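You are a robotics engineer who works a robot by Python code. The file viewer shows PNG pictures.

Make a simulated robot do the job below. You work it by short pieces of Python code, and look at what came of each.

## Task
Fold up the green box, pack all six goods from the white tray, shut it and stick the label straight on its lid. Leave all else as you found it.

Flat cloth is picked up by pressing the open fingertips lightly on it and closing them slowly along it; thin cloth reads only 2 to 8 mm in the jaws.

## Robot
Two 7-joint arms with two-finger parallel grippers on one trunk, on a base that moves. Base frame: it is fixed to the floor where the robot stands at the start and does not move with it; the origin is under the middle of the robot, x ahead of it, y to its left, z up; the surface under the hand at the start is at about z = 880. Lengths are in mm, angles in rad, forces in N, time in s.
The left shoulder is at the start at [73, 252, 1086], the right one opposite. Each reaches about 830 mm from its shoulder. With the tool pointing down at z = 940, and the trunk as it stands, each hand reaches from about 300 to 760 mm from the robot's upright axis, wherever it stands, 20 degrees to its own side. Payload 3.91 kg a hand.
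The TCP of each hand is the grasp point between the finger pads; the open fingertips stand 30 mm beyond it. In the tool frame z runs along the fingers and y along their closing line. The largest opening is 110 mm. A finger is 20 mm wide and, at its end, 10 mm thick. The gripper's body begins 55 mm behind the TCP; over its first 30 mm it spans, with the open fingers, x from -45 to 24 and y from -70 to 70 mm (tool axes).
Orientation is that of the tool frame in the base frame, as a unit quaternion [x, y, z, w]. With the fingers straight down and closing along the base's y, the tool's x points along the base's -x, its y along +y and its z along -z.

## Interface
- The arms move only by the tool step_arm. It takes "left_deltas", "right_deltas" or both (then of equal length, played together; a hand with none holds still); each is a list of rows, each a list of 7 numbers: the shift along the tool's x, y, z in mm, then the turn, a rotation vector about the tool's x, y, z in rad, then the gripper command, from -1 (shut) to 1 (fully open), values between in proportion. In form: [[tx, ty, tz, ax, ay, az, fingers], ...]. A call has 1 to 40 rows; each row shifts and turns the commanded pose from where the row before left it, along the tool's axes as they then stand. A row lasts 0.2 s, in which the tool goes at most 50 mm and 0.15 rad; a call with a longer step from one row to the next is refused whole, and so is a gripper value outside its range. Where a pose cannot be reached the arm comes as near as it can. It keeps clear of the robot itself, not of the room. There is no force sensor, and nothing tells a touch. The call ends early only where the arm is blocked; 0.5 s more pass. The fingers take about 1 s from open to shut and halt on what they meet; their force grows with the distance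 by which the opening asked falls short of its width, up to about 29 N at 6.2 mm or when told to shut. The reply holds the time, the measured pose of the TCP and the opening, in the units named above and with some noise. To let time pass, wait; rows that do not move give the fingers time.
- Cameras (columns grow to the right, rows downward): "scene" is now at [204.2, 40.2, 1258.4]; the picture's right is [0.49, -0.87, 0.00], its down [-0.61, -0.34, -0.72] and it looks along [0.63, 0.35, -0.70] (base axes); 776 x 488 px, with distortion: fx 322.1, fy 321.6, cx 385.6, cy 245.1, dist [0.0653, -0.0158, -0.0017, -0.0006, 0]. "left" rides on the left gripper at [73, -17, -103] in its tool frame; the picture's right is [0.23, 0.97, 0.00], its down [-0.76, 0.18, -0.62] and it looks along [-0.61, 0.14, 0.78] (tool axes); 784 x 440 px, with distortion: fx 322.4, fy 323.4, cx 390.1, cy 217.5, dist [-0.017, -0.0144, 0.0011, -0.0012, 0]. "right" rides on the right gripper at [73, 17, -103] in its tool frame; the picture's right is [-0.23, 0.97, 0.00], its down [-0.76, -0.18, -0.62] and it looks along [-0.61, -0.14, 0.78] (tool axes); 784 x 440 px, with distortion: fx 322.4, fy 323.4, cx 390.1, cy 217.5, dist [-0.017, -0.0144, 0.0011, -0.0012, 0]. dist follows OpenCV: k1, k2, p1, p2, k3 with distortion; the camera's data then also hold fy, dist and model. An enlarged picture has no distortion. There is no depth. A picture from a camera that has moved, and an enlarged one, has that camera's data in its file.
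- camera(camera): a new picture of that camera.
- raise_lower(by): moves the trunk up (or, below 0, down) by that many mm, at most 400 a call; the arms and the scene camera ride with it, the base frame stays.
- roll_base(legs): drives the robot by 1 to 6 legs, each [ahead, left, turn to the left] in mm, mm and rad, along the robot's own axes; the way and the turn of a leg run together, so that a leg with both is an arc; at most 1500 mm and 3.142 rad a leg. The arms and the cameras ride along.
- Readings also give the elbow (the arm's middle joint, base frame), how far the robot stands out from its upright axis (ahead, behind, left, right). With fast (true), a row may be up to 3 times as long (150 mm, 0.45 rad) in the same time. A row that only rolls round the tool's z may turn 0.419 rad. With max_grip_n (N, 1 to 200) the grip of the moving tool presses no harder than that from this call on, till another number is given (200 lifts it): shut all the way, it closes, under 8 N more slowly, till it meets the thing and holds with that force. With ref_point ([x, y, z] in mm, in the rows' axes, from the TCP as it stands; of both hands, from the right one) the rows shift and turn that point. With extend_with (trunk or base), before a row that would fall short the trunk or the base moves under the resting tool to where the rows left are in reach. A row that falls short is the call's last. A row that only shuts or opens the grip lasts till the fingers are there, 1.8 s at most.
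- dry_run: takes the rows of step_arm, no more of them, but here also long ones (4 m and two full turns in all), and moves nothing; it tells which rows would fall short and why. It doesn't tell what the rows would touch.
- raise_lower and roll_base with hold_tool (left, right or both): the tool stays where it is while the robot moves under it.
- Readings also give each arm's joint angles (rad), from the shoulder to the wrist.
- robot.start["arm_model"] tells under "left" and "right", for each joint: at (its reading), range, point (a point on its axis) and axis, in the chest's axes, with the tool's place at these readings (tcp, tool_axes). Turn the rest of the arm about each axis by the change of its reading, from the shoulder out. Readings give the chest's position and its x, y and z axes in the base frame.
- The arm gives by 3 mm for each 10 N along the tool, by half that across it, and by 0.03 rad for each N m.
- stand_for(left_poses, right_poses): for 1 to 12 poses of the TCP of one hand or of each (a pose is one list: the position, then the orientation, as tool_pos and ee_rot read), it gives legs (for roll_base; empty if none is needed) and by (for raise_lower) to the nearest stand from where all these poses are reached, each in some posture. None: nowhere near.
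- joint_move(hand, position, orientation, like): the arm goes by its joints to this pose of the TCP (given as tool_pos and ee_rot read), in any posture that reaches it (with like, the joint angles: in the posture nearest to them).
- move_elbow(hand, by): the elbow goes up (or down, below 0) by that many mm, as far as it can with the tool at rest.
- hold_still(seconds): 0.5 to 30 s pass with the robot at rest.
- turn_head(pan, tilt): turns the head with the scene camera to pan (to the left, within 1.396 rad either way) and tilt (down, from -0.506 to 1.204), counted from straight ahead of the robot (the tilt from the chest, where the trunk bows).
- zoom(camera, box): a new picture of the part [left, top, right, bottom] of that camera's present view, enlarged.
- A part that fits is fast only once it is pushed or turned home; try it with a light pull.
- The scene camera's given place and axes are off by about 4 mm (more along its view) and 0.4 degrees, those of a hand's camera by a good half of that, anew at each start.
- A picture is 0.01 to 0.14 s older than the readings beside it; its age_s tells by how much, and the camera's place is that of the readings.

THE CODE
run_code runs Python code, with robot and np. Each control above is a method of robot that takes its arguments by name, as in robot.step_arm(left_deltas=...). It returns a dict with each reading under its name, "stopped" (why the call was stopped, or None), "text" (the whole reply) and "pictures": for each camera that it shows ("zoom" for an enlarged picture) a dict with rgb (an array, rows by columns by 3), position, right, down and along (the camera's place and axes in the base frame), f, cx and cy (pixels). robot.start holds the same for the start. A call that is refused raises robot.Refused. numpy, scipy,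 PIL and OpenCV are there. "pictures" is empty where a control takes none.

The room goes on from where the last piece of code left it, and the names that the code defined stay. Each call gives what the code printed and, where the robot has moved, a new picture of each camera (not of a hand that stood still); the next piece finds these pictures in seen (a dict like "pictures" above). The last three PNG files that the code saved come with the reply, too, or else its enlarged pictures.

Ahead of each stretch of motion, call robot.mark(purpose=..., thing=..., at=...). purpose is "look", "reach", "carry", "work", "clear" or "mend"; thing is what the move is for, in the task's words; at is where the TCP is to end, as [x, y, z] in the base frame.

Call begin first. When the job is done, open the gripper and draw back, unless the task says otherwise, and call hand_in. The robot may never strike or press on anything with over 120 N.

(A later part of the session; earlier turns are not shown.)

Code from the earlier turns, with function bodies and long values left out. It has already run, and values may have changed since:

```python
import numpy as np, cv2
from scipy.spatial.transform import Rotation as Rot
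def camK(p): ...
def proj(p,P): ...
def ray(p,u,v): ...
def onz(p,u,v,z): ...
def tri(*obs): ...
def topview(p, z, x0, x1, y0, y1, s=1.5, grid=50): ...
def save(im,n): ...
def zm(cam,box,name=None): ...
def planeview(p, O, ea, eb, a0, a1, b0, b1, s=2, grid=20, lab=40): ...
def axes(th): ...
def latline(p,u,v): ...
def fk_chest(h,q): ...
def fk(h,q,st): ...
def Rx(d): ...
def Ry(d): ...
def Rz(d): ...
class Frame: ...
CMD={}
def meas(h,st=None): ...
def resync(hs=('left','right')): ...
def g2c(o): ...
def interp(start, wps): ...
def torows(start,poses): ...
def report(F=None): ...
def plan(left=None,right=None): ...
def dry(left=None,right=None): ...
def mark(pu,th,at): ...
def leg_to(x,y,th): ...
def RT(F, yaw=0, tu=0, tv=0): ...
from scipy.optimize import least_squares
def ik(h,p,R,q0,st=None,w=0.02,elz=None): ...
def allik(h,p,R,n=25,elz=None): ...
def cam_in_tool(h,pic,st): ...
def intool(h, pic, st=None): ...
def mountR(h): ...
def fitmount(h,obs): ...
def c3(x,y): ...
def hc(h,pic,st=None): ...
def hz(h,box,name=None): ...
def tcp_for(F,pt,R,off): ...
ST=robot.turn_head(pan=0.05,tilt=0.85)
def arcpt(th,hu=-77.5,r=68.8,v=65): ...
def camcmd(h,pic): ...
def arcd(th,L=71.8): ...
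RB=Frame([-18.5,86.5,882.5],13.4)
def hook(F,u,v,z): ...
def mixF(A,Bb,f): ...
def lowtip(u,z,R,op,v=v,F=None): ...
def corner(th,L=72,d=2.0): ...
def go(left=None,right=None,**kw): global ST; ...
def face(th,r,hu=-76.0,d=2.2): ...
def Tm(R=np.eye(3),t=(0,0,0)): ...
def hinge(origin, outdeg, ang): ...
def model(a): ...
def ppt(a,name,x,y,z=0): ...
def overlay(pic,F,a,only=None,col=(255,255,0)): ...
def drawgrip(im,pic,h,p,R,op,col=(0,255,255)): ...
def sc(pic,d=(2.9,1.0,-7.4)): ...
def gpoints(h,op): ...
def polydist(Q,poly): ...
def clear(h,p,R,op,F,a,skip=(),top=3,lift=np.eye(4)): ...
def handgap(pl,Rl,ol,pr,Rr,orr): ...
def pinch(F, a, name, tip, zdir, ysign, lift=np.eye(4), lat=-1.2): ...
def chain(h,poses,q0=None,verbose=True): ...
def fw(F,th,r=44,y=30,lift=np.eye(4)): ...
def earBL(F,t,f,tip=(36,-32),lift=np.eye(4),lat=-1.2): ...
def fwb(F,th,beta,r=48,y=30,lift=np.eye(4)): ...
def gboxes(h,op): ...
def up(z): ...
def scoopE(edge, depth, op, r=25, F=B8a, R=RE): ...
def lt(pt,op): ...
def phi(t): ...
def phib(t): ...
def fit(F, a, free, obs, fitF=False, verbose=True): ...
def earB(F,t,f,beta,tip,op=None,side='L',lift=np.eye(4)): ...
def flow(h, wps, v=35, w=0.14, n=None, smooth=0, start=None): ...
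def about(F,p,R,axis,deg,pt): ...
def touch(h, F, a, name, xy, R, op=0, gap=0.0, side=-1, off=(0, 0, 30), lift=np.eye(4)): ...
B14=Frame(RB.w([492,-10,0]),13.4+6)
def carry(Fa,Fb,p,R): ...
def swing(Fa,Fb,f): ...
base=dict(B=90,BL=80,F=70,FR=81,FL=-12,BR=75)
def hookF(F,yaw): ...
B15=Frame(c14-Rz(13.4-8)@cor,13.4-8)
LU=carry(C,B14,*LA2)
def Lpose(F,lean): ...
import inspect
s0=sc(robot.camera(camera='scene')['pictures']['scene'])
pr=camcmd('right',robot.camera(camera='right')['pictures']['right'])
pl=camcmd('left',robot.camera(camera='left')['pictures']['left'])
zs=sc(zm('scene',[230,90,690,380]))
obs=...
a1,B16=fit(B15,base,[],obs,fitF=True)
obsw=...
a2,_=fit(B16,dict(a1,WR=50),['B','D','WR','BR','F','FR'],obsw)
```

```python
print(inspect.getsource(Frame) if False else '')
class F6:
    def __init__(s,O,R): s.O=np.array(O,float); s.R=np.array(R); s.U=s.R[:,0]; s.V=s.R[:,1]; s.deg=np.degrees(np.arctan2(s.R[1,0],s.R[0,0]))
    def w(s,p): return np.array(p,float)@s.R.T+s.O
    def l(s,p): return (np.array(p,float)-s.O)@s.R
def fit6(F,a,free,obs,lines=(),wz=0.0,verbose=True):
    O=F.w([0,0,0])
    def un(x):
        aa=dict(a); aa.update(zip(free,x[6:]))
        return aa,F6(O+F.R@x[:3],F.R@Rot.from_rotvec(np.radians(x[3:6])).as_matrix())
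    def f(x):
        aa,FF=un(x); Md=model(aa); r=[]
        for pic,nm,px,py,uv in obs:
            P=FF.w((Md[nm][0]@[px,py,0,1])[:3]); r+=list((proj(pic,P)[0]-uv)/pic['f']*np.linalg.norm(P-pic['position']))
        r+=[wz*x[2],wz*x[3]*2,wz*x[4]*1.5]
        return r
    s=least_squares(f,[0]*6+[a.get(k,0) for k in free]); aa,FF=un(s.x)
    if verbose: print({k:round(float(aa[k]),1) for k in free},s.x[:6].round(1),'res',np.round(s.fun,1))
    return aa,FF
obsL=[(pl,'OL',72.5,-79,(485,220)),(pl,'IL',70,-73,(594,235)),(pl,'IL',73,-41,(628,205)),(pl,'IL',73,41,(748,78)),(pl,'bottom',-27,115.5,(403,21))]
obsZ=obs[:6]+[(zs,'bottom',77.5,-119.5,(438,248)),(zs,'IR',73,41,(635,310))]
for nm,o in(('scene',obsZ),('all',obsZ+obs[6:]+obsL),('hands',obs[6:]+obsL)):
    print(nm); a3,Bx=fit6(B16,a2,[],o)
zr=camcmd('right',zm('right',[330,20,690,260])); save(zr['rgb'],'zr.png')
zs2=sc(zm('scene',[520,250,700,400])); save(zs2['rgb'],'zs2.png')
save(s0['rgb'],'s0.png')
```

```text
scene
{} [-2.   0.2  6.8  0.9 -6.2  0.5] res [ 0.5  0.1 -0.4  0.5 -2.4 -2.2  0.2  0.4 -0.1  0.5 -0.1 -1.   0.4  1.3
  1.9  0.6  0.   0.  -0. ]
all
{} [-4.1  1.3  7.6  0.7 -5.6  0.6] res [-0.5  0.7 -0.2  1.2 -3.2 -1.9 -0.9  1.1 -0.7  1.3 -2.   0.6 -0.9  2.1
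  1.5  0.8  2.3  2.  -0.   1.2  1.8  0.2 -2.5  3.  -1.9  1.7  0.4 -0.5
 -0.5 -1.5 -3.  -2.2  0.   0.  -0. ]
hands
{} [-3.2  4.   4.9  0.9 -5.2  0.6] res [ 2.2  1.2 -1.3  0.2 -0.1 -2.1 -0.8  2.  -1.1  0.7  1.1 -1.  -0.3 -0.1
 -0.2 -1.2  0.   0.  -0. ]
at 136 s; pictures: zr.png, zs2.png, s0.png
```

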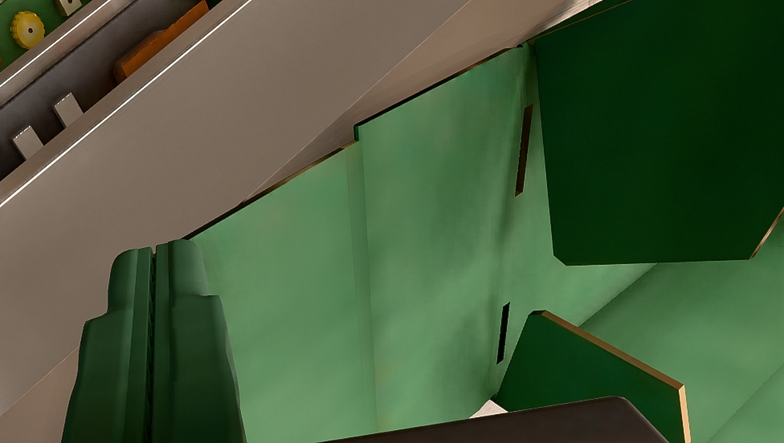

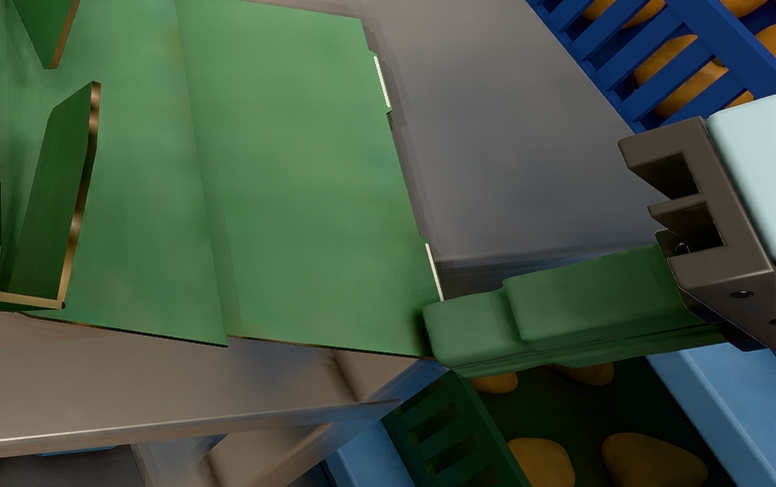

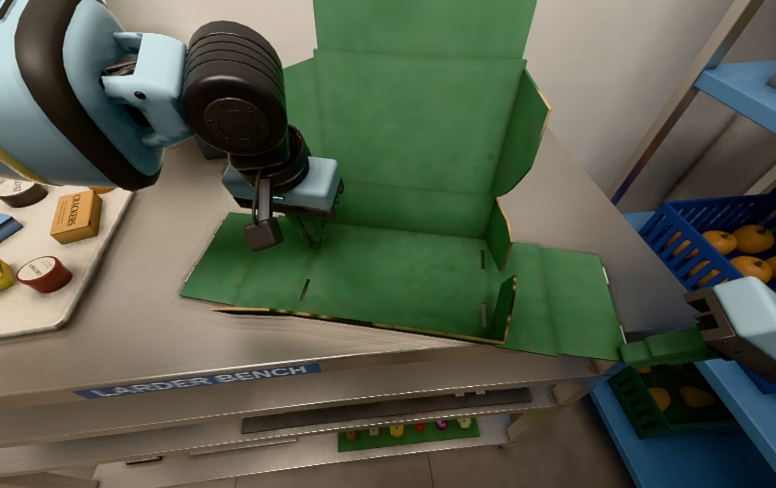

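```python
a3,B17=fit6(B16,dict(a2),['B','D','WR','BR','F','FR','OR','OL'],obsZ+obs[6:]+obsL+obsw)
save(overlay(zs,B17,a3),'o1.png'); save(overlay(zr,B17,a3),'o2.png'); save(overlay(pl,B17,a3),'o3.png')
for h in('left','right'):
    p,R=meas(h); tip=p+30*R[:,2]; print(h,'tip in box',B17.l(tip).round(1),'z',round(tip[2],1),'axes',(B17.R.T@R).round(2).T)
M=model(a3)['BL'][0]; p,R=meas('left'); print('tip in ear',((B17.l(p+30*R[:,2])-M[:3,3])@M[:3,:3]).round(1))
for c in((77.5,122),(77.5,-122),(-77.5,122),(-77.5,-122)): print(c,B17.w([*c,0])[2].round(1),RB.l(B17.w([*c,0])).round(0))
for nm,xy in(('IR',(70,73)),('IR',(70,-73)),('IL',(70,73)),('IL',(70,-73))): P=B17.w(ppt(a3,nm,*xy)); print(nm,xy,RB.l(P).round(1))
p,R=carry(B14,B14,*LU); print(B14.l(p+30*R[:,2]),(B14.R.T@R).round(2).T)
```

```text
{'B': 74.3, 'D': -0.6, 'WR': 73.2, 'BR': 78.2, 'F': 73.1, 'FR': 80.3, 'OR': -0.4, 'OL': 0.9} [-3.9  1.3  7.   0.4 -5.7  0.6] res [-0.5  0.6 -0.3  1.2 -3.3 -1.9 -0.8  1.  -0.7  1.2 -1.7  1.1 -0.8  2.
  1.4  0.8  2.1  2.1 -0.1  1.3  1.9  0.3 -2.7  2.7 -2.   2.   0.3 -0.2
 -0.7 -1.3 -3.1 -2.4  1.1 -1.1 -1.1  1.2 -2.5 -2.9  0.5  1.  -1.   4.5
  1.  -2.   0.2 -0.6  0.5  0.3  0.   0.  -0. ]
left tip in box [ 29.9 122.8  27.6] z 920.7 axes [[-0.99  0.03 -0.13]
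 [ 0.04  1.   -0.02]
 [ 0.13 -0.02 -0.99]]
right tip in box [ -69.4 -269.8    0.9] z 881.7 axes [[-1.    0.02  0.05]
 [ 0.05  0.84  0.54]
 [-0.03  0.54 -0.84]]
tip in ear [ 53.3 -13.7  -3.8]
(77.5, 122) 898.0 [559. 118.  15.]
(77.5, -122) 896.4 [ 533. -124.   14.]
(-77.5, 122) 882.5 [405. 134.   0.]
(-77.5, -122) 880.9 [ 380. -108.   -2.]
IR (70, 73) [ 513.6 -271.8   11.3]
IR (70, -73) [ 369.1 -256.6   -3.2]
IL (70, 73) [425.1 281.8   3.6]
IL (70, -73) [569.5 266.6  18.2]
[ 21.7086772  121.97011779  18.95928814] [[-0.91  0.   -0.42]
 [ 0.    1.    0.  ]
 [ 0.42  0.   -0.91]]
at 136 s; pictures: o1.png, o2.png, o3.png
```

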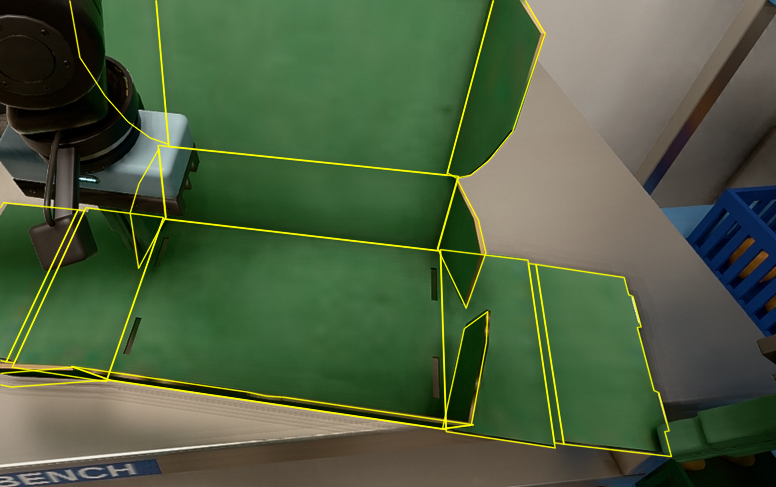

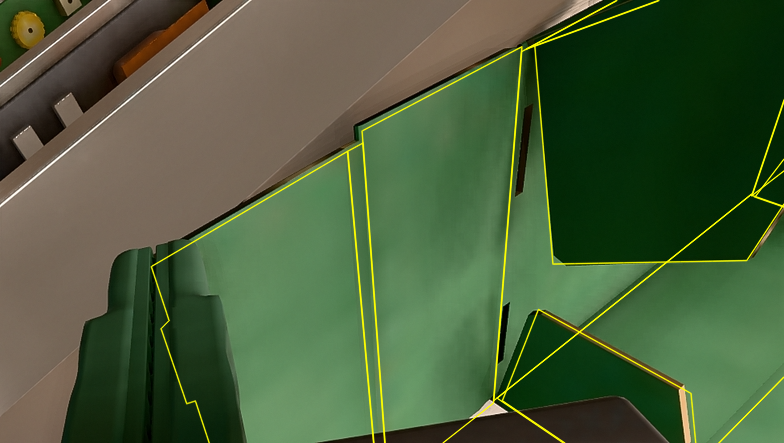

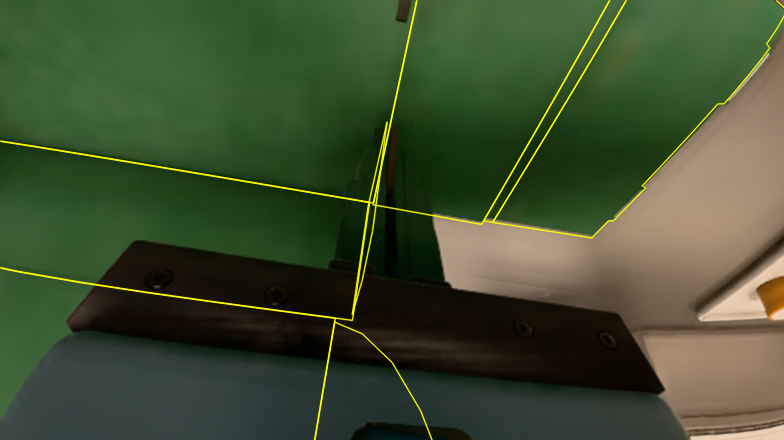

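```python
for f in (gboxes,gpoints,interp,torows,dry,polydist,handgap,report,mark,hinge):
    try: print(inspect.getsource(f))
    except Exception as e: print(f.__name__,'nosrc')
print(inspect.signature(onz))
for pic,uvs in((zs2,[(445,264),(650,249)]),(s0,[(5,408),(240,375),(480,344)]),(zr,[(250,197),(468,2)])):
    for uv in uvs:
        P=onz(pic,uv,880); print(uv,RB.l(P).round(0),B17.l(P).round(0))
print([k for k in ST.keys()])
```

```text
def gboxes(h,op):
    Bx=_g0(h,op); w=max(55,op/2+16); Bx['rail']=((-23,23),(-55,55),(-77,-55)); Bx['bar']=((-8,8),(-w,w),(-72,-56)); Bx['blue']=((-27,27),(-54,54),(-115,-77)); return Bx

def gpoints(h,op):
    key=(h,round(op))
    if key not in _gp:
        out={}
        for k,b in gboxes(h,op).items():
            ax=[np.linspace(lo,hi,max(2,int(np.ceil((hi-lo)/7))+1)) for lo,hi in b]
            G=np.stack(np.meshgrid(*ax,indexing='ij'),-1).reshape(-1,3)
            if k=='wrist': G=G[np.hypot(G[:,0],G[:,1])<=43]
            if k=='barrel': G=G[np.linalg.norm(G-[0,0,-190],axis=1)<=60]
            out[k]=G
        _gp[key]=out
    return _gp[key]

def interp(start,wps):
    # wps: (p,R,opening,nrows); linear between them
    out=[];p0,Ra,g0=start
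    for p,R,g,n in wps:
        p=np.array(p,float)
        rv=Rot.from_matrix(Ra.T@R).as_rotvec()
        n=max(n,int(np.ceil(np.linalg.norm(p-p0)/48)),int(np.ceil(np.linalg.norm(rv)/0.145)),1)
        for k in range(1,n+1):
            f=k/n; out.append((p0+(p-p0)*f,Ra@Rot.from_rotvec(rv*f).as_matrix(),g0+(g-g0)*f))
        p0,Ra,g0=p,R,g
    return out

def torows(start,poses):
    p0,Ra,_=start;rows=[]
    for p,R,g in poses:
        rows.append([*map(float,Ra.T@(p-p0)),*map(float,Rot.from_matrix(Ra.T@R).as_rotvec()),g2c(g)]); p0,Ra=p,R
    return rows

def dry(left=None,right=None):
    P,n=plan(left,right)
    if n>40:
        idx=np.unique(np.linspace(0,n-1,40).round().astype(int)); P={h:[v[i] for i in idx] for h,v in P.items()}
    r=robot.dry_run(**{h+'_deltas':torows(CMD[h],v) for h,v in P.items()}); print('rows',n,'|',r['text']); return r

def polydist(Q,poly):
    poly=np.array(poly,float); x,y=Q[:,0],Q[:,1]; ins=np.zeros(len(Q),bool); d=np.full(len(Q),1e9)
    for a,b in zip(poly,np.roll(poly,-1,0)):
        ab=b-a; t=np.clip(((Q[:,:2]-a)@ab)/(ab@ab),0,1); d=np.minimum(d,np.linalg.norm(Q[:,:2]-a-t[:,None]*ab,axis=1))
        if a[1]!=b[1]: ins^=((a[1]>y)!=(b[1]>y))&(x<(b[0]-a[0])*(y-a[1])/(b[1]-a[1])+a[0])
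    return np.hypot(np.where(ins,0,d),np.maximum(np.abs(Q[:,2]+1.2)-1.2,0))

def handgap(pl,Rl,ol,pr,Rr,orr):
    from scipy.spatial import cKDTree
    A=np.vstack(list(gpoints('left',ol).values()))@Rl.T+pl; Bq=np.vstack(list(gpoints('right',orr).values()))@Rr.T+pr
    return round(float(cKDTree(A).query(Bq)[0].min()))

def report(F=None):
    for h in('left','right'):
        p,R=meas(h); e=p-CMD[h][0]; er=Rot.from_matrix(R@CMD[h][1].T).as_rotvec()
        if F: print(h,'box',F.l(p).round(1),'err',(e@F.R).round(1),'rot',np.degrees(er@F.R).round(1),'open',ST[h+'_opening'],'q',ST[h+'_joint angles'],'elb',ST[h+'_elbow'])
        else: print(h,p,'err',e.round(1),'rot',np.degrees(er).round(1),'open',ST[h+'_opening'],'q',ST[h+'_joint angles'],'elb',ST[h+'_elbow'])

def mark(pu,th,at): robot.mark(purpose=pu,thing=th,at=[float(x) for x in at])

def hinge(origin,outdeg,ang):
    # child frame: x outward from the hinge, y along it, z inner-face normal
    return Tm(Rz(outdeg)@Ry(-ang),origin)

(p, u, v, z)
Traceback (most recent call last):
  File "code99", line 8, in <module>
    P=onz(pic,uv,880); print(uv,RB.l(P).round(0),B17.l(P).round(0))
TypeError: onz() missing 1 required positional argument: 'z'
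at 136 s; pictures: none, as the robot has not moved
```

```python
for pic,uvs in((zs2,[(445,264),(650,249)]),(s0,[(5,408),(240,375),(480,344)]),(zr,[(250,197),(468,2)])):
    for uv in uvs:
        P=onz(pic,*uv,880); print(uv,RB.l(P).round(0),B17.l(P).round(0))
print([k for k in ST.keys()])
for k,v in gboxes('right',0).items(): print(k,v)
print(ST['text'])
```

```text
(445, 264) [ 407. -270.   -2.] [ -34. -280.   -4.]
(650, 249) [ 417. -349.   -2.] [ -16. -358.   -6.]
(5, 408) [295. 387.  -2.] [-214.  362.   10.]
(240, 375) [333. 170.  -2.] [-153.  150.    5.]
(480, 344) [381. -97.  -2.] [ -77. -111.   -1.]
(250, 197) [ 368. -223.   -2.] [ -77. -237.   -0.]
(468, 2) [ 355. -135.   -2.] [-100. -152.    1.]
['stopped', 'text', 'clock', 'left_tool_pos', 'left_ee_rot', 'left_opening', 'left_joint angles', 'left_elbow', 'right_tool_pos', 'right_ee_rot', 'right_opening', 'right_joint angles', 'right_elbow', "left joints allow a turn about the tool's z of", "right joints allow a turn about the tool's z of", 'trunk travel left (down, up)', 'robot x, y, heading', 'stands out', 'chest position', 'chest axes', 'head pan, tilt', 'stopped in row 16 (right hand)', 'pictures']
tip+1 ((-10, 10), (0.0, 10.0), (4, 30))
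shank+1 ((-11, 11), (0.0, 16.0), (-42, 4))
mount+1 ((-14, 14), (0.0, 20.0), (-56, -42))
tip-1 ((-10, 10), (-10.0, -0.0), (4, 30))
shank-1 ((-11, 11), (-16.0, -0.0), (-42, 4))
mount-1 ((-14, 14), (-20.0, -0.0), (-56, -42))
rail ((-23, 23), (-55, 55), (-77, -55))
blue ((-27, 27), (-54, 54), (-115, -77))
side ((-45, -24), (-35, 35), (-112, -62))
wrist ((-42, 42), (-42, 42), (-165, -115))
cam ((62, 100), (-2, 36), (-130, -92))
camarm ((30, 80), (0, 20), (-145, -115))
barrel ((-52, 52), (-52, 52), (-238, -150))
bar ((-8, 8), (-55, 55), (-72, -56))
clock: 135.8
left_tool_pos: [440.9, 324.7, 949.9]
left_ee_rot: [-0.046, 0.992, 0.003, 0.117]
left_opening: 2.1
left_joint angles: [2.325, 0.627, -1.674, 1.955, 1.527, -1.436, 1.194]
left_elbow: [229.4, 577.8, 1142.6]
right_tool_pos: [403.9, -92.7, 906.8]
right_ee_rot: [-0.059, 0.957, 0.285, 0.007]
right_opening: 0.2
right_joint angles: [2.065, 1.506, -1.592, 2.347, -1.288, 1.038, -2.288]
right_elbow: [237.6, -452.9, 1079.7]
left joints allow a turn about the tool's z of: [4.189, -1.745]
right joints allow a turn about the tool's z of: [5.236, -0.698]
trunk travel left (down, up): [-349.0, 165.0]
robot x, y, heading: [-18.3, 86.3, 0.233]
stands out: [535.0, 307.0, 487.0, 650.0]
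chest position: [36.0, 99.0, 1094.4]
chest axes: [[0.8357, 0.1977, -0.5124], [-0.2302, 0.9731, 0.0], [0.4987, 0.1179, 0.8587]]
head pan, tilt: [0.051, 0.852]
stopped in row 16 (right hand): the arm was blocked; the commanded pose is now the measured one
at 136 s; pictures: none, as the robot has not moved
```

```python
fe=B17.w([-77.5,0,0]); d=B17.deg
B18=Frame([*(fe[:2]+77.5*np.array([np.cos(np.radians(d)),np.sin(np.radians(d))])),882.5],d)
print(B18.w([0,0,0]),RB.l(B18.w([0,0,0])),d-RB.deg)
def T4(R,p): M=np.eye(4); M[:3,:3]=R; M[:3,3]=p; return M
def FT(F): return T4(F.R,F.w([0,0,0]))
pL,RL=CMD['left'][:2]
TLW=np.linalg.inv(FT(B17)@model(a3)['B'][0])@T4(RL,pL)
def Lw(F,B,roll=0,dz=0):
    M=FT(F)@model({'B':B})['B'][0]@TLW
    p,R=about(F,M[:3,3],M[:3,:3],[1,0,0],roll,[0,122,0]); return p+[0,0,dz],R
def scoop(F,OR,IR,lean,u,W=0,s=17,gap=0,side='R'):
    sg=1 if side=='R' else -1
    R=RT(F,0,0,lean*sg); a={'O'+side:OR,'I'+side:IR}; M=model(a)['I'+side][0]
    if OR+IR<90-lean: P=(M@[70,u*sg,-2.4,1])[:3]; off=[0,sg*(W/2+10+gap),30-s]
    else: P=(M@[70-s,u*sg,-2.4,1])[:3]; off=[0,sg*(W/2+10+gap),30]
    return F.w(P)-R@np.array(off,float),R,W
def benchgap(h,p,R,op):
    res=[]
    for k,G in gpoints(h,op).items():
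        Q=RB.l(G@R.T+p); dx=(360-0.16*Q[:,1]-Q[:,0])*0.987; dz=Q[:,2]+2.5
        res.append((round(float(np.where((dx>0)&(dz>0),np.hypot(dx,dz),np.maximum(dx,dz)).min())),k))
    return sorted(res)[:2]
pre=scoop(B18,0,0,38,-60,gap=11)
p0,R0_=CMD['right'][:2]
mid=(p0+B18.R@[4,-16,-4],RT(B18,0,0,33),0)
print('pre',B18.l(pre[0]).round(1),benchgap('right',*pre),'now',B18.l(p0).round(1))
Lt=Lw(B18,66,2.0,0.5); print('L',B18.l(Lt[0]).round(1),'now',B18.l(pL).round(1))
aa=dict(a3,B=66,D=0,OR=0,OL=0)
print(clear('left',*Lt,2,B18,aa,skip=('BL',)))
wl=flow('left',[(*Lt,0)],n=5); wr=flow('right',[mid,pre],v=15,n=5,smooth=1)
dry(wl,wr);
```

```text
[437.31289655 200.18959759 882.5       ] [469.75111663   4.96081497   0.        ] -6.007651426500212
pre [ -60.  -295.3   -5.1] [(9, 'tip+1'), (11, 'tip-1')] now [ -70.8 -286.2   24.3]
L [ 34.7 121.1  64.7] now [ 19.6 123.   67.4]
[(26, 'mount-1', 'BL'), (26, 'mount+1', 'BL'), (34, 'tip-1', 'bottom')]
rows 5 | every row is in reach
at 136 s; pictures: scene
```

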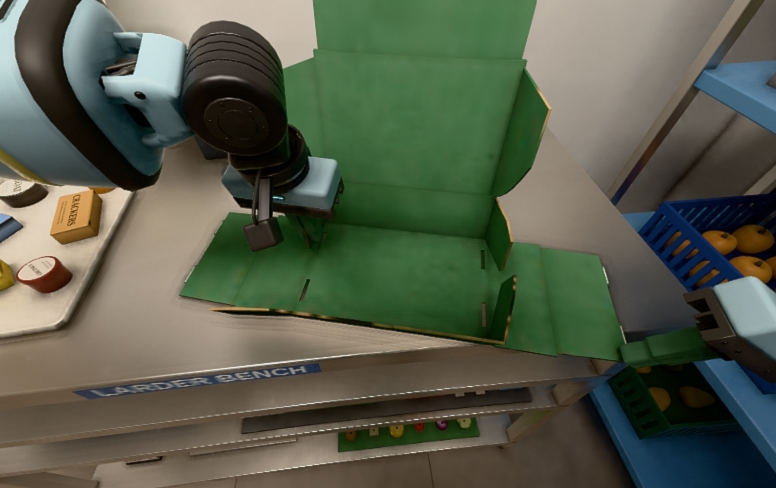

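```python
mark('mend','green box: set it flat, fingers under the right side flap',pre[0])
go(wl,wr); report(B18)
pr=camcmd('right',robot.camera(camera='right')['pictures']['right'])
pl=camcmd('left',robot.camera(camera='left')['pictures']['left'])
zs=sc(zm('scene',[230,90,690,380]))
aa=dict(a3,B=66,D=0,OR=0,OL=0)
save(overlay(zs,B18,aa),'o1.png'); save(overlay(pr,B18,aa),'o2.png'); save(overlay(pl,B18,aa),'o3.png')
```

```text
left box [ 35.4 119.9  66. ] err [ 0.7 -1.3  1.3] rot [-0.4 -0.7 -0.1] open 2.1 q [2.297, 0.522, -1.655, 1.703, 1.728, -1.566, 1.035] elb [252.5, 555.1, 1137.3]
right box [ -60.1 -293.8   -8.6] err [-0.1  1.5 -3.5] rot [-0.5  0.7  0.1] open 0.2 q [1.976, 1.489, -1.635, 2.236, -1.19, 0.969, -2.475] elb [240.2, -447.4, 1075.7]
at 137 s; pictures: scene, right, left, o1.png, o2.png, o3.png
```

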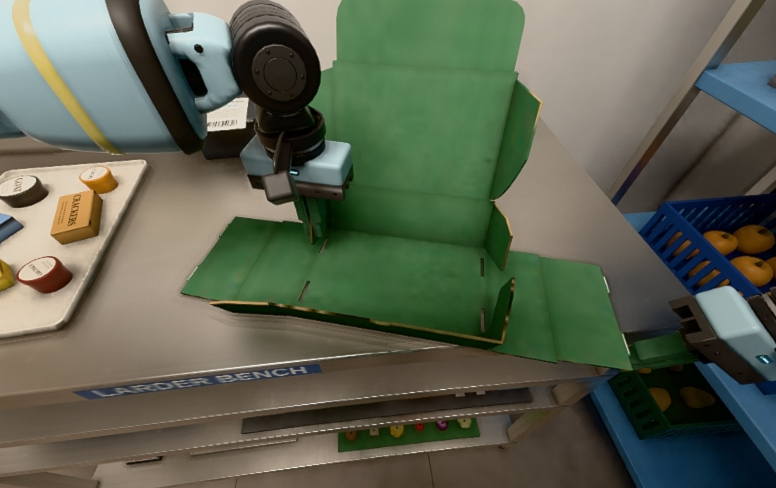

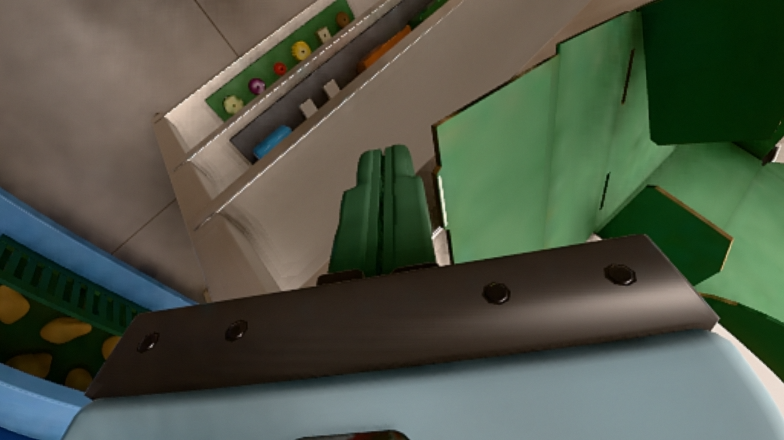

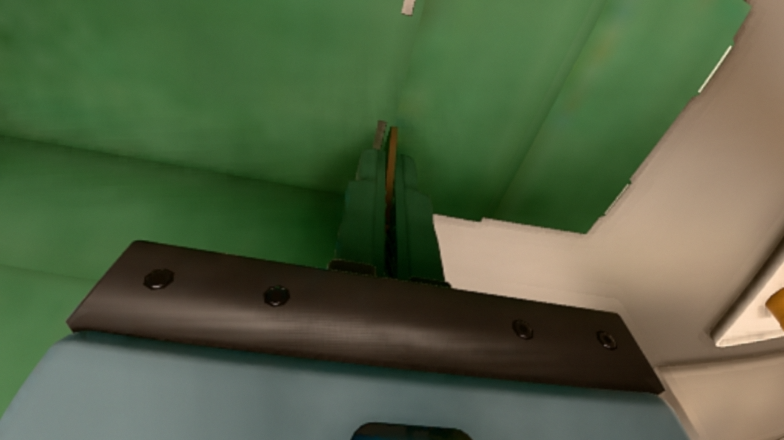

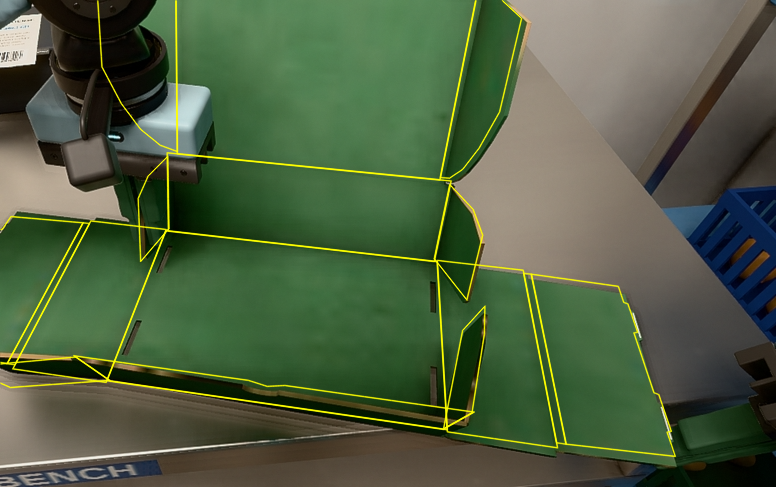

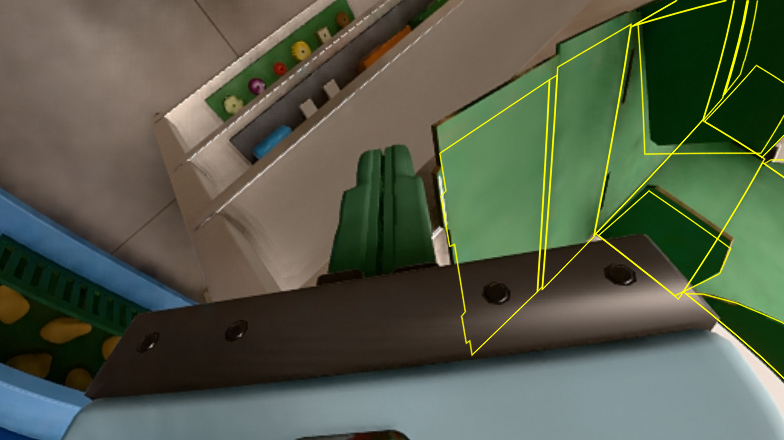

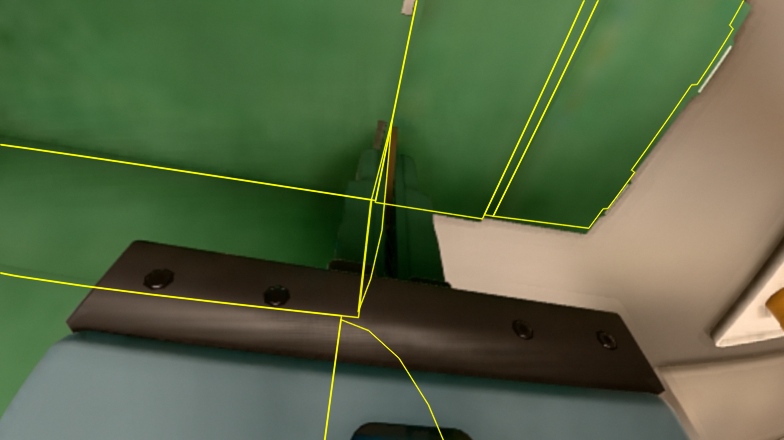

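```python
obs=[(zs,'OR',72.5,-79,(556,456)),(zs,'IR',70,73,(623,291)),(zs,'IR',70,-73,(675,465)),
 (zs,'bottom',41,-115.5,(433,297)),(zs,'bottom',-41,-115.5,(434,387)),(zs,'bottom',-41,115.5,(132,337)),(zs,'bottom',41,115.5,(164,260)),
 (pr,'OR',72.5,-79,(557,44)),(pr,'IR',70,-73,(437,124)),(pr,'bottom',-41,-115.5,(627,76)),(pr,'bottom',41,-115.5,(604,191)),
 (pl,'OL',72.5,-79,(483,219)),(pl,'IL',70,-73,(586,234)),(pl,'IL',70,73,(750,5))]
_=fit6(B18,aa,[],obs)
_,B19=fit(B18,aa,[],obs,fitF=True)
keys=[(0,0,38,-60,0),(7,8,38,-60,0),(17,20,38,-59,0),(28,32,37,-58,0),(40,47,34,-56,0),(52,61,29,-55,0),(66,70,20,-54,8),(80,76,10,-53,30),(90,78,0,-52,55)]
Bs=[66,66,66,66,66,66,68,82,88]
for k,Bk in zip(keys,Bs):
    P=scoop(B19,*k); a_=dict(aa,OR=k[0],IR=k[1],B=Bk,WR=73,BR=max(78,k[0]),FR=max(80,k[0]),F=73 if k[0]<80 else 85)
    Md=model(a_); Wp=np.array([(Md['WR'][0]@[x,y,0,1])[:3] for x,y in np.vstack([np.linspace(Md['WR'][1][i],Md['WR'][1][i+1],8) for i in range(5)])])
    M,poly=Md['IR']; dw=polydist((Wp-M[:3,3])@M[:3,:3],poly).min()
    print(k,B19.l(P[0]).round(0),benchgap('right',*P)[0],[c for c in clear('right',*P,B19,a_,skip=('IR',),top=12) if c[2]!='table'][:3],'wing',round(dw))
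```

```text
{} [-2.1  0.3  0.8  0.2 -0.3 -1.4] res [-0.7  0.7 -0.6  3.1 -0.   3.1 -0.9  0.4 -0.5 -0.4 -2.1  0.6 -2.  -0.8
  1.7  2.9  0.7  1.7  0.3  2.9  1.9 -0.3 -2.8  2.7 -1.4  0.3 -0.8 -3.2
  0.   0.  -0. ]
{} [-1.9  0.6 -1.4] res [-1.   0.4 -1.   3.1 -0.   2.7 -1.4  0.6 -1.  -0.5 -2.2  1.  -2.1 -0.
  2.5  2.8  1.5  1.7  0.4  2.8  1.5 -0.6 -3.1  1.6 -2.5 -1.1 -2.3 -3. ]
(0, 0, 38, -60, 0) [ -60. -287.    2.] (14, 'tip+1') [(51, 'mount+1', 'IR'), (52, 'mount-1', 'IR')] wing 117
(7, 8, 38, -60, 0) [ -60. -284.   30.] (18, 'tip+1') [(51, 'mount+1', 'IR'), (52, 'mount-1', 'IR'), (58, 'tip+1', 'SR')] wing 111
(17, 20, 38, -59, 0) [ -59. -270.   68.] (43, 'tip-1') [(52, 'mount+1', 'IR'), (53, 'mount-1', 'IR'), (54, 'tip+1', 'SR')] wing 100
(28, 32, 37, -58, 0) [ -58. -245.  101.] (74, 'tip-1') [(52, 'mount+1', 'IR'), (53, 'tip+1', 'SR'), (53, 'tip-1', 'SR')] wing 88
(40, 47, 34, -56, 0) [ -56. -211.  124.] (96, 'tip-1') [(47, 'tip-1', 'SR'), (49, 'tip+1', 'SR'), (53, 'tip-1', 'OR')] wing 59
(52, 61, 29, -55, 0) [ -55. -172.  134.] (106, 'tip-1') [(40, 'tip-1', 'SR'), (40, 'tip+1', 'FR'), (41, 'tip-1', 'FR')] wing 16
(66, 70, 20, -54, 8) [ -54. -137.  134.] (104, 'tip-1') [(26, 'tip-1', 'FR'), (30, 'tip+1', 'FR'), (31, 'tip-1', 'SR')] wing 7
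(80, 76, 10, -53, 30) [ -53. -114.  126.] (94, 'tip-1') [(14, 'tip-1', 'SR'), (21, 'tip-1', 'OR'), (23, 'tip-1', 'FR')] wing 0
(90, 78, 0, -52, 55) [ -52. -104.  121.] (93, 'tip+1') [(17, 'tip-1', 'SR'), (20, 'tip-1', 'OR'), (23, 'tip-1', 'FR')] wing 0
at 137 s; pictures: none, as the robot has not moved
```

```python
wr=flow('right',[scoop(B19,*k) for k in keys[:5]],v=20,smooth=1)
dry(None,wr)
mark('work','green box: fold up the right side wall',wr[-1][0])
go(None,wr); report(B19)
pr=camcmd('right',robot.camera(camera='right')['pictures']['right'])
zs=sc(zm('scene',[230,90,690,380]))
ab=dict(aa,OR=40,IR=47,F=70)
save(overlay(zs,B19,ab),'o1.png'); save(overlay(pr,B19,ab),'o2.png')
```

```text
rows 10 | every row is in reach
left box [ 34.  121.8  66.4] err [0.3 0.5 1.7] rot [-0.  -0.6  0. ] open 2.1 q [2.292, 0.52, -1.66, 1.702, 1.724, -1.566, 1.037] elb [251.7, 550.8, 1141.2]
right box [ -54.2 -205.1  120.8] err [ 1.8  5.4 -3.4] rot [-0.9  0.9  0.2] open 0.2 q [2.236, 1.208, -1.445, 2.3, -1.159, 1.183, -1.927] elb [318.8, -398.0, 1108.1]
at 140 s; pictures: scene, right, o1.png, o2.png
```

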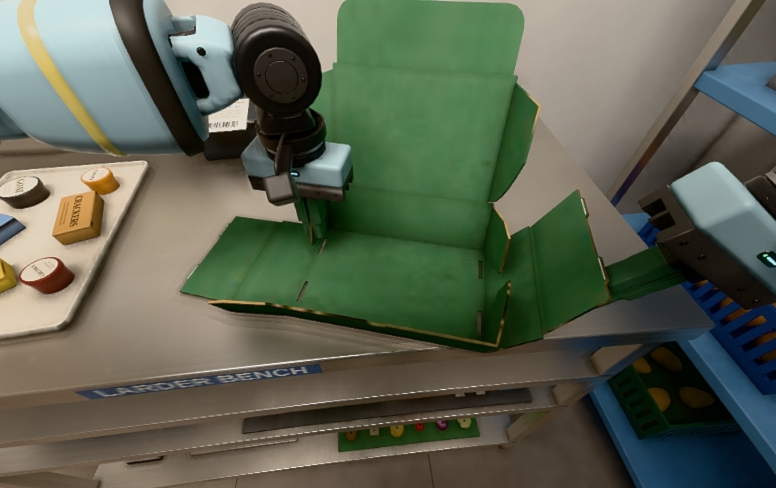

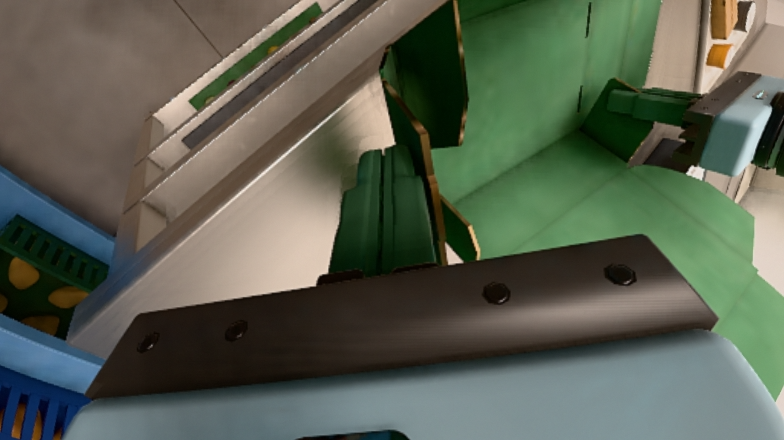

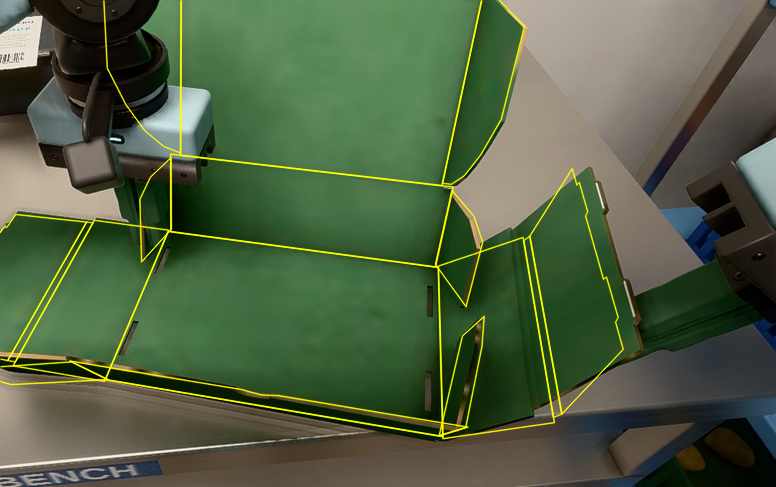

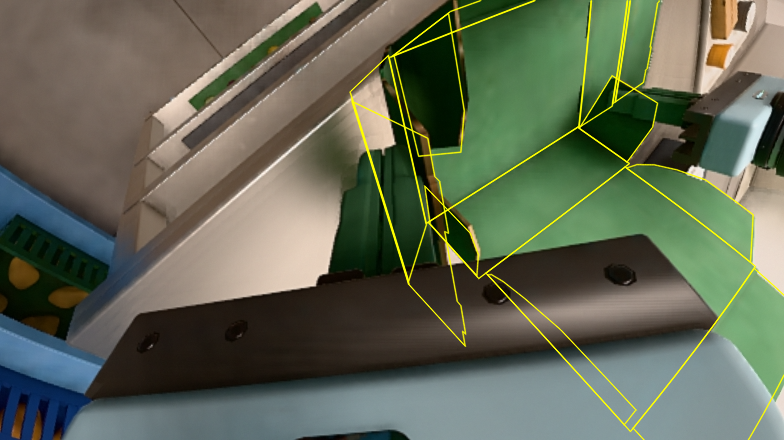

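```python
obs=[(zs,'OR',72.5,-79,(533,416)),(zs,'OR',72.5,79,(512,229)),(zs,'IR',70,73,(589,168)),(zs,'IR',70,-73,(641,351)),
 (zs,'bottom',41,-115.5,(430,301)),(zs,'bottom',-41,-115.5,(428,391)),(zs,'bottom',-41,115.5,(130,338)),(zs,'bottom',41,115.5,(163,261)),
 (pr,'OR',72.5,-79,(384,84)),(pr,'IR',70,-73,(426,133)),(pr,'bottom',-41,115.5,(588,19)),(pr,'bottom',41,115.5,(579,98))]
ab,B20=fit(B19,ab,['OR','IR'],obs,fitF=True)
_=fit6(B19,ab,['OR','IR'],obs)
for nm,(p,R) in(('meas',meas('right')),('cmd',CMD['right'][:2])):
    M=model(ab)['IR'][0]; print(nm,((B20.l(p+R@[0,10,30])-M[:3,3])@M[:3,:3]).round(1))
save(overlay(zs,B20,ab),'o1.png'); save(overlay(pr,B20,ab),'o2.png')
```

```text
{'OR': 53.1, 'IR': 17.2} [-1.6  2.  -0.8] res [ 1.9 -0.1 -0.7 -0.5 -0.2 -2.3  1.2 -0.6 -0.8  0.7  0.4 -0.3 -2.3  0.5
 -1.9 -0.  -1.6 -4.6  0.2  1.5 -1.4  2.   0.   0.8]
{'OR': 54.8, 'IR': 15.8} [-1.6  1.2 -0.3  0.6 -0.1 -0.7] res [ 1.3 -0.2 -1.6 -0.4 -0.9 -1.9  0.7 -0.3 -0.4  1.4  1.   0.3 -1.6  0.4
 -1.4 -0.4 -1.9 -4.2 -0.6  1.8 -1.1  1.9  0.6  1.  -0.   0.  -0. ]
meas [ 40.4 -50.4  -1. ]
cmd [ 45.8 -51.7  -4.5]
at 140 s; pictures: o1.png, o2.png
```

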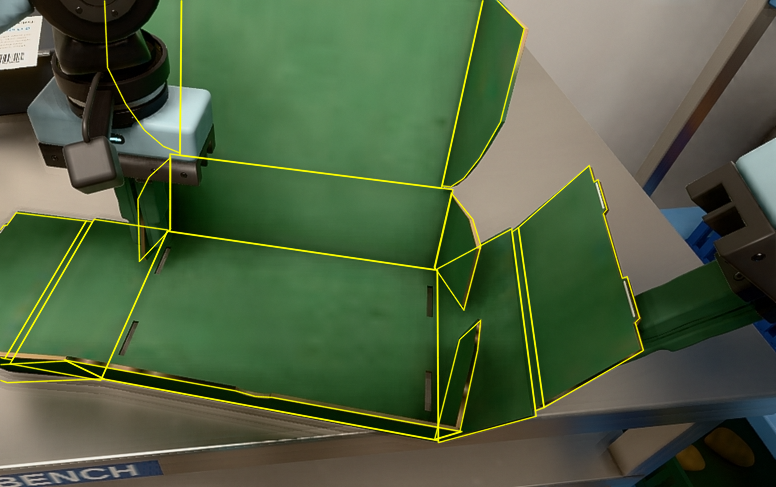

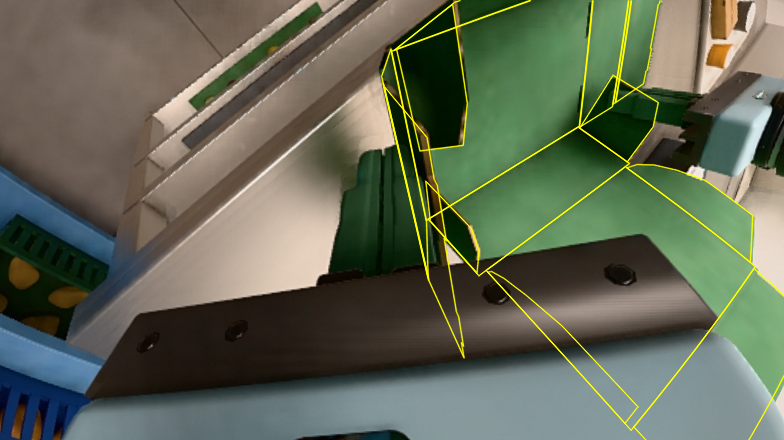

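```python
keys=[(66,22,28,-53,0),(80,27,22,-53,0),(89,36,16,-52,5),(91,50,10,-52,22),(91,65,5,-51,42),(90,78,0,-50,55)]
wr=flow('right',[scoop(B20,*k) for k in keys],v=15,smooth=1)
n=len(wr); print(n)
wl=[]
for i,wp in enumerate(wr):
    v=B20.l(wp[0]+wp[1]@[0,wp[2]/2+10,30])[1]
    Bk=float(np.interp(v,[-88,-66],[66,87])); 
    wl.append((*Lw(B18,Bk,2.0,0.5),0,1)); print(i,B20.l(wp[0]).round(0),round(wp[2]),round(v),round(Bk),handgap(wl[-1][0],wl[-1][1],2,wp[0],wp[1],wp[2]))
dry(wl,wr);
```

```text
11
0 [ -52. -206.  129.] 0 -182 66 252
1 [ -52. -195.  137.] 0 -171 66 241
2 [ -53. -183.  143.] 0 -160 66 230
3 [ -53. -170.  148.] 0 -148 66 216
4 [ -53. -157.  151.] 0 -135 66 200
5 [ -53. -143.  152.] 1 -122 66 184
6 [ -53. -129.  151.] 2 -109 66 167
7 [ -52. -116.  148.] 6 -95 66 151
8 [ -52. -106.  140.] 21 -80 74 129
9 [ -51. -104.  127.] 45 -69 84 117
10 [ -50. -104.  121.] 55 -67 86 113
rows 12 | every row is in reach
at 140 s; pictures: scene
```

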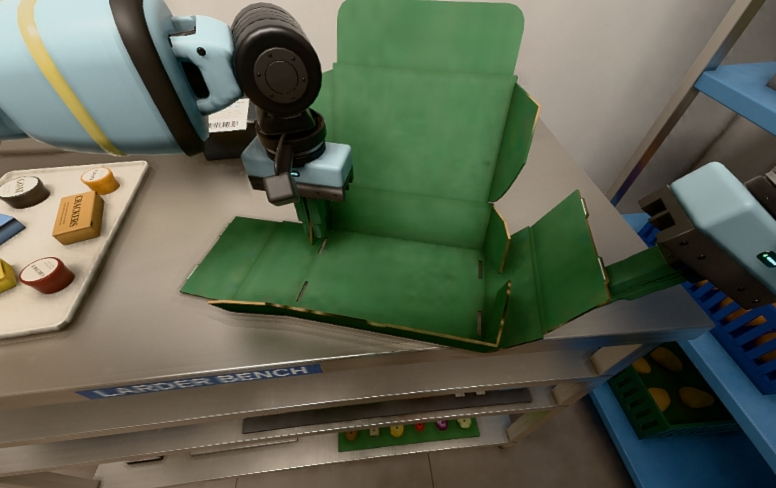

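```python
wr=wr[:8]+flow('right',[scoop(B20,*k) for k in keys[3:]],n=7,start=wr[7][:3])
wl=[]
for i,wp in enumerate(wr):
    v=B20.l(wp[0]+wp[1]@[0,wp[2]/2+10,30])[1]
    Bk=float(np.interp(v,[-92,-67],[66,87])); wl.append((*Lw(B18,Bk,2.0,0.5),0,1))
mark('work','green box: stand the right side wall up and roll its inner wall over the ears',wr[-1][0])
go(wl,wr); report(B20)
pr=camcmd('right',robot.camera(camera='right')['pictures']['right'])
pl=camcmd('left',robot.camera(camera='left')['pictures']['left'])
zs=sc(zm('scene',[230,90,690,380]))
ab=dict(aa,OR=90,IR=78,F=85,B=87,BR=90,FR=90)
save(overlay(zs,B20,ab),'o1.png'); save(overlay(pr,B20,ab),'o2.png')
```

```text
left box [ 13.8 120.   46.6] err [0.3 0.2 1.5] rot [-0.7  0.6  0. ] open 2.2 q [2.309, 0.641, -1.724, 2.058, 1.36, -1.384, 1.302] elb [228.5, 582.3, 1136.7]
right box [-49.6 -98.1 119.1] err [ 0.4  6.1 -1.6] rot [0.  0.6 0.3] open 55.0 q [2.478, 0.508, -1.635, 2.032, -1.22, 1.532, -1.499] elb [421.2, -213.0, 1192.4]
at 143 s; pictures: scene, right, left, o1.png, o2.png
```

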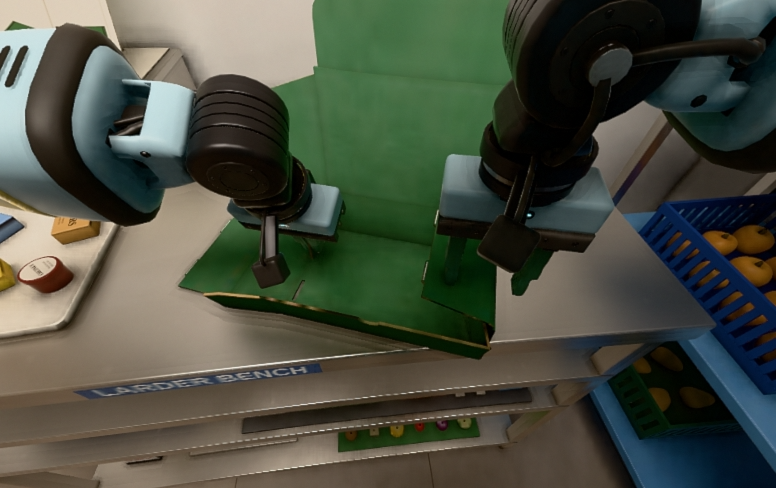

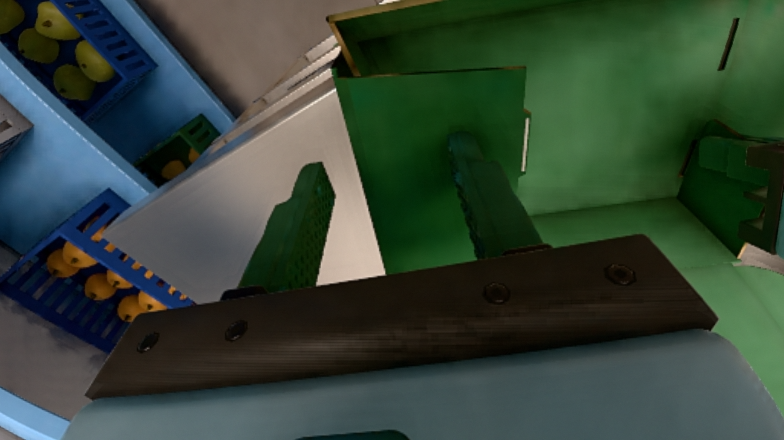

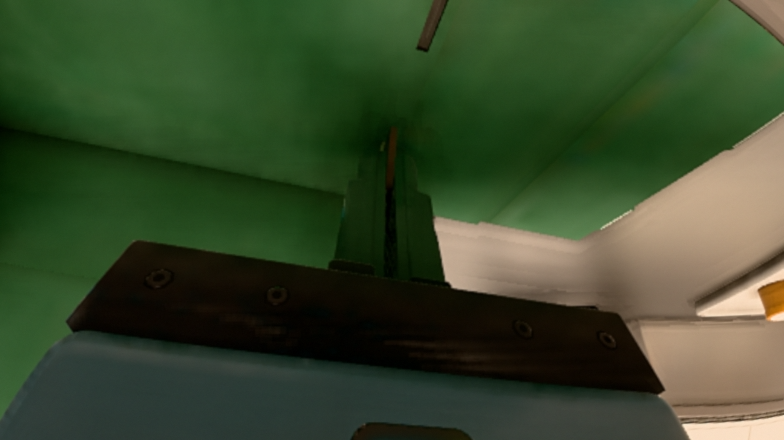

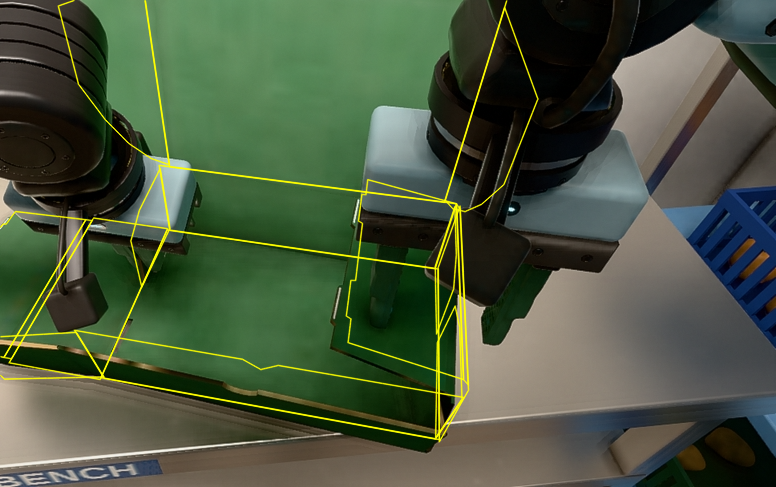

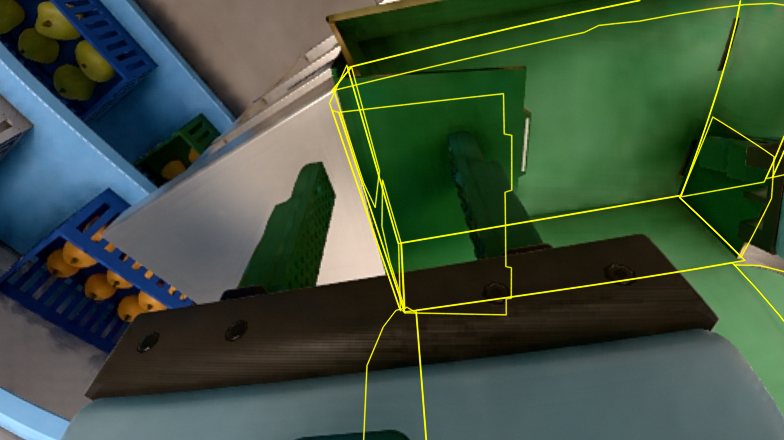

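```python
def avgmeas(h,n=4):
    P=[];Q=[]
    for _ in range(n):
        r=robot.camera(camera=h); 
        if h+'_tool_pos' not in r: return meas(h)
        P.append(r[h+'_tool_pos']); Q.append(r[h+'_ee_rot'])
    print(np.array(P).std(0).round(2))
    return np.mean(P,0),Rot.from_quat(Q).mean().as_matrix()
p,R=avgmeas('right'); print(B20.l(p),B20.l(CMD['right'][0]))
pr=hc('right',pr)
zr=hz('right',[290,0,590,170]); save(zr['rgb'],'zr.png')
zs2=sc(zm('scene',[400,250,540,370])); save(zs2['rgb'],'zs2.png')
```

```text
[-49.59321212 -98.12246201 119.1       ] [ -50.         -104.25537879  120.68517882]
at 143 s; pictures: zr.png, zs2.png
```

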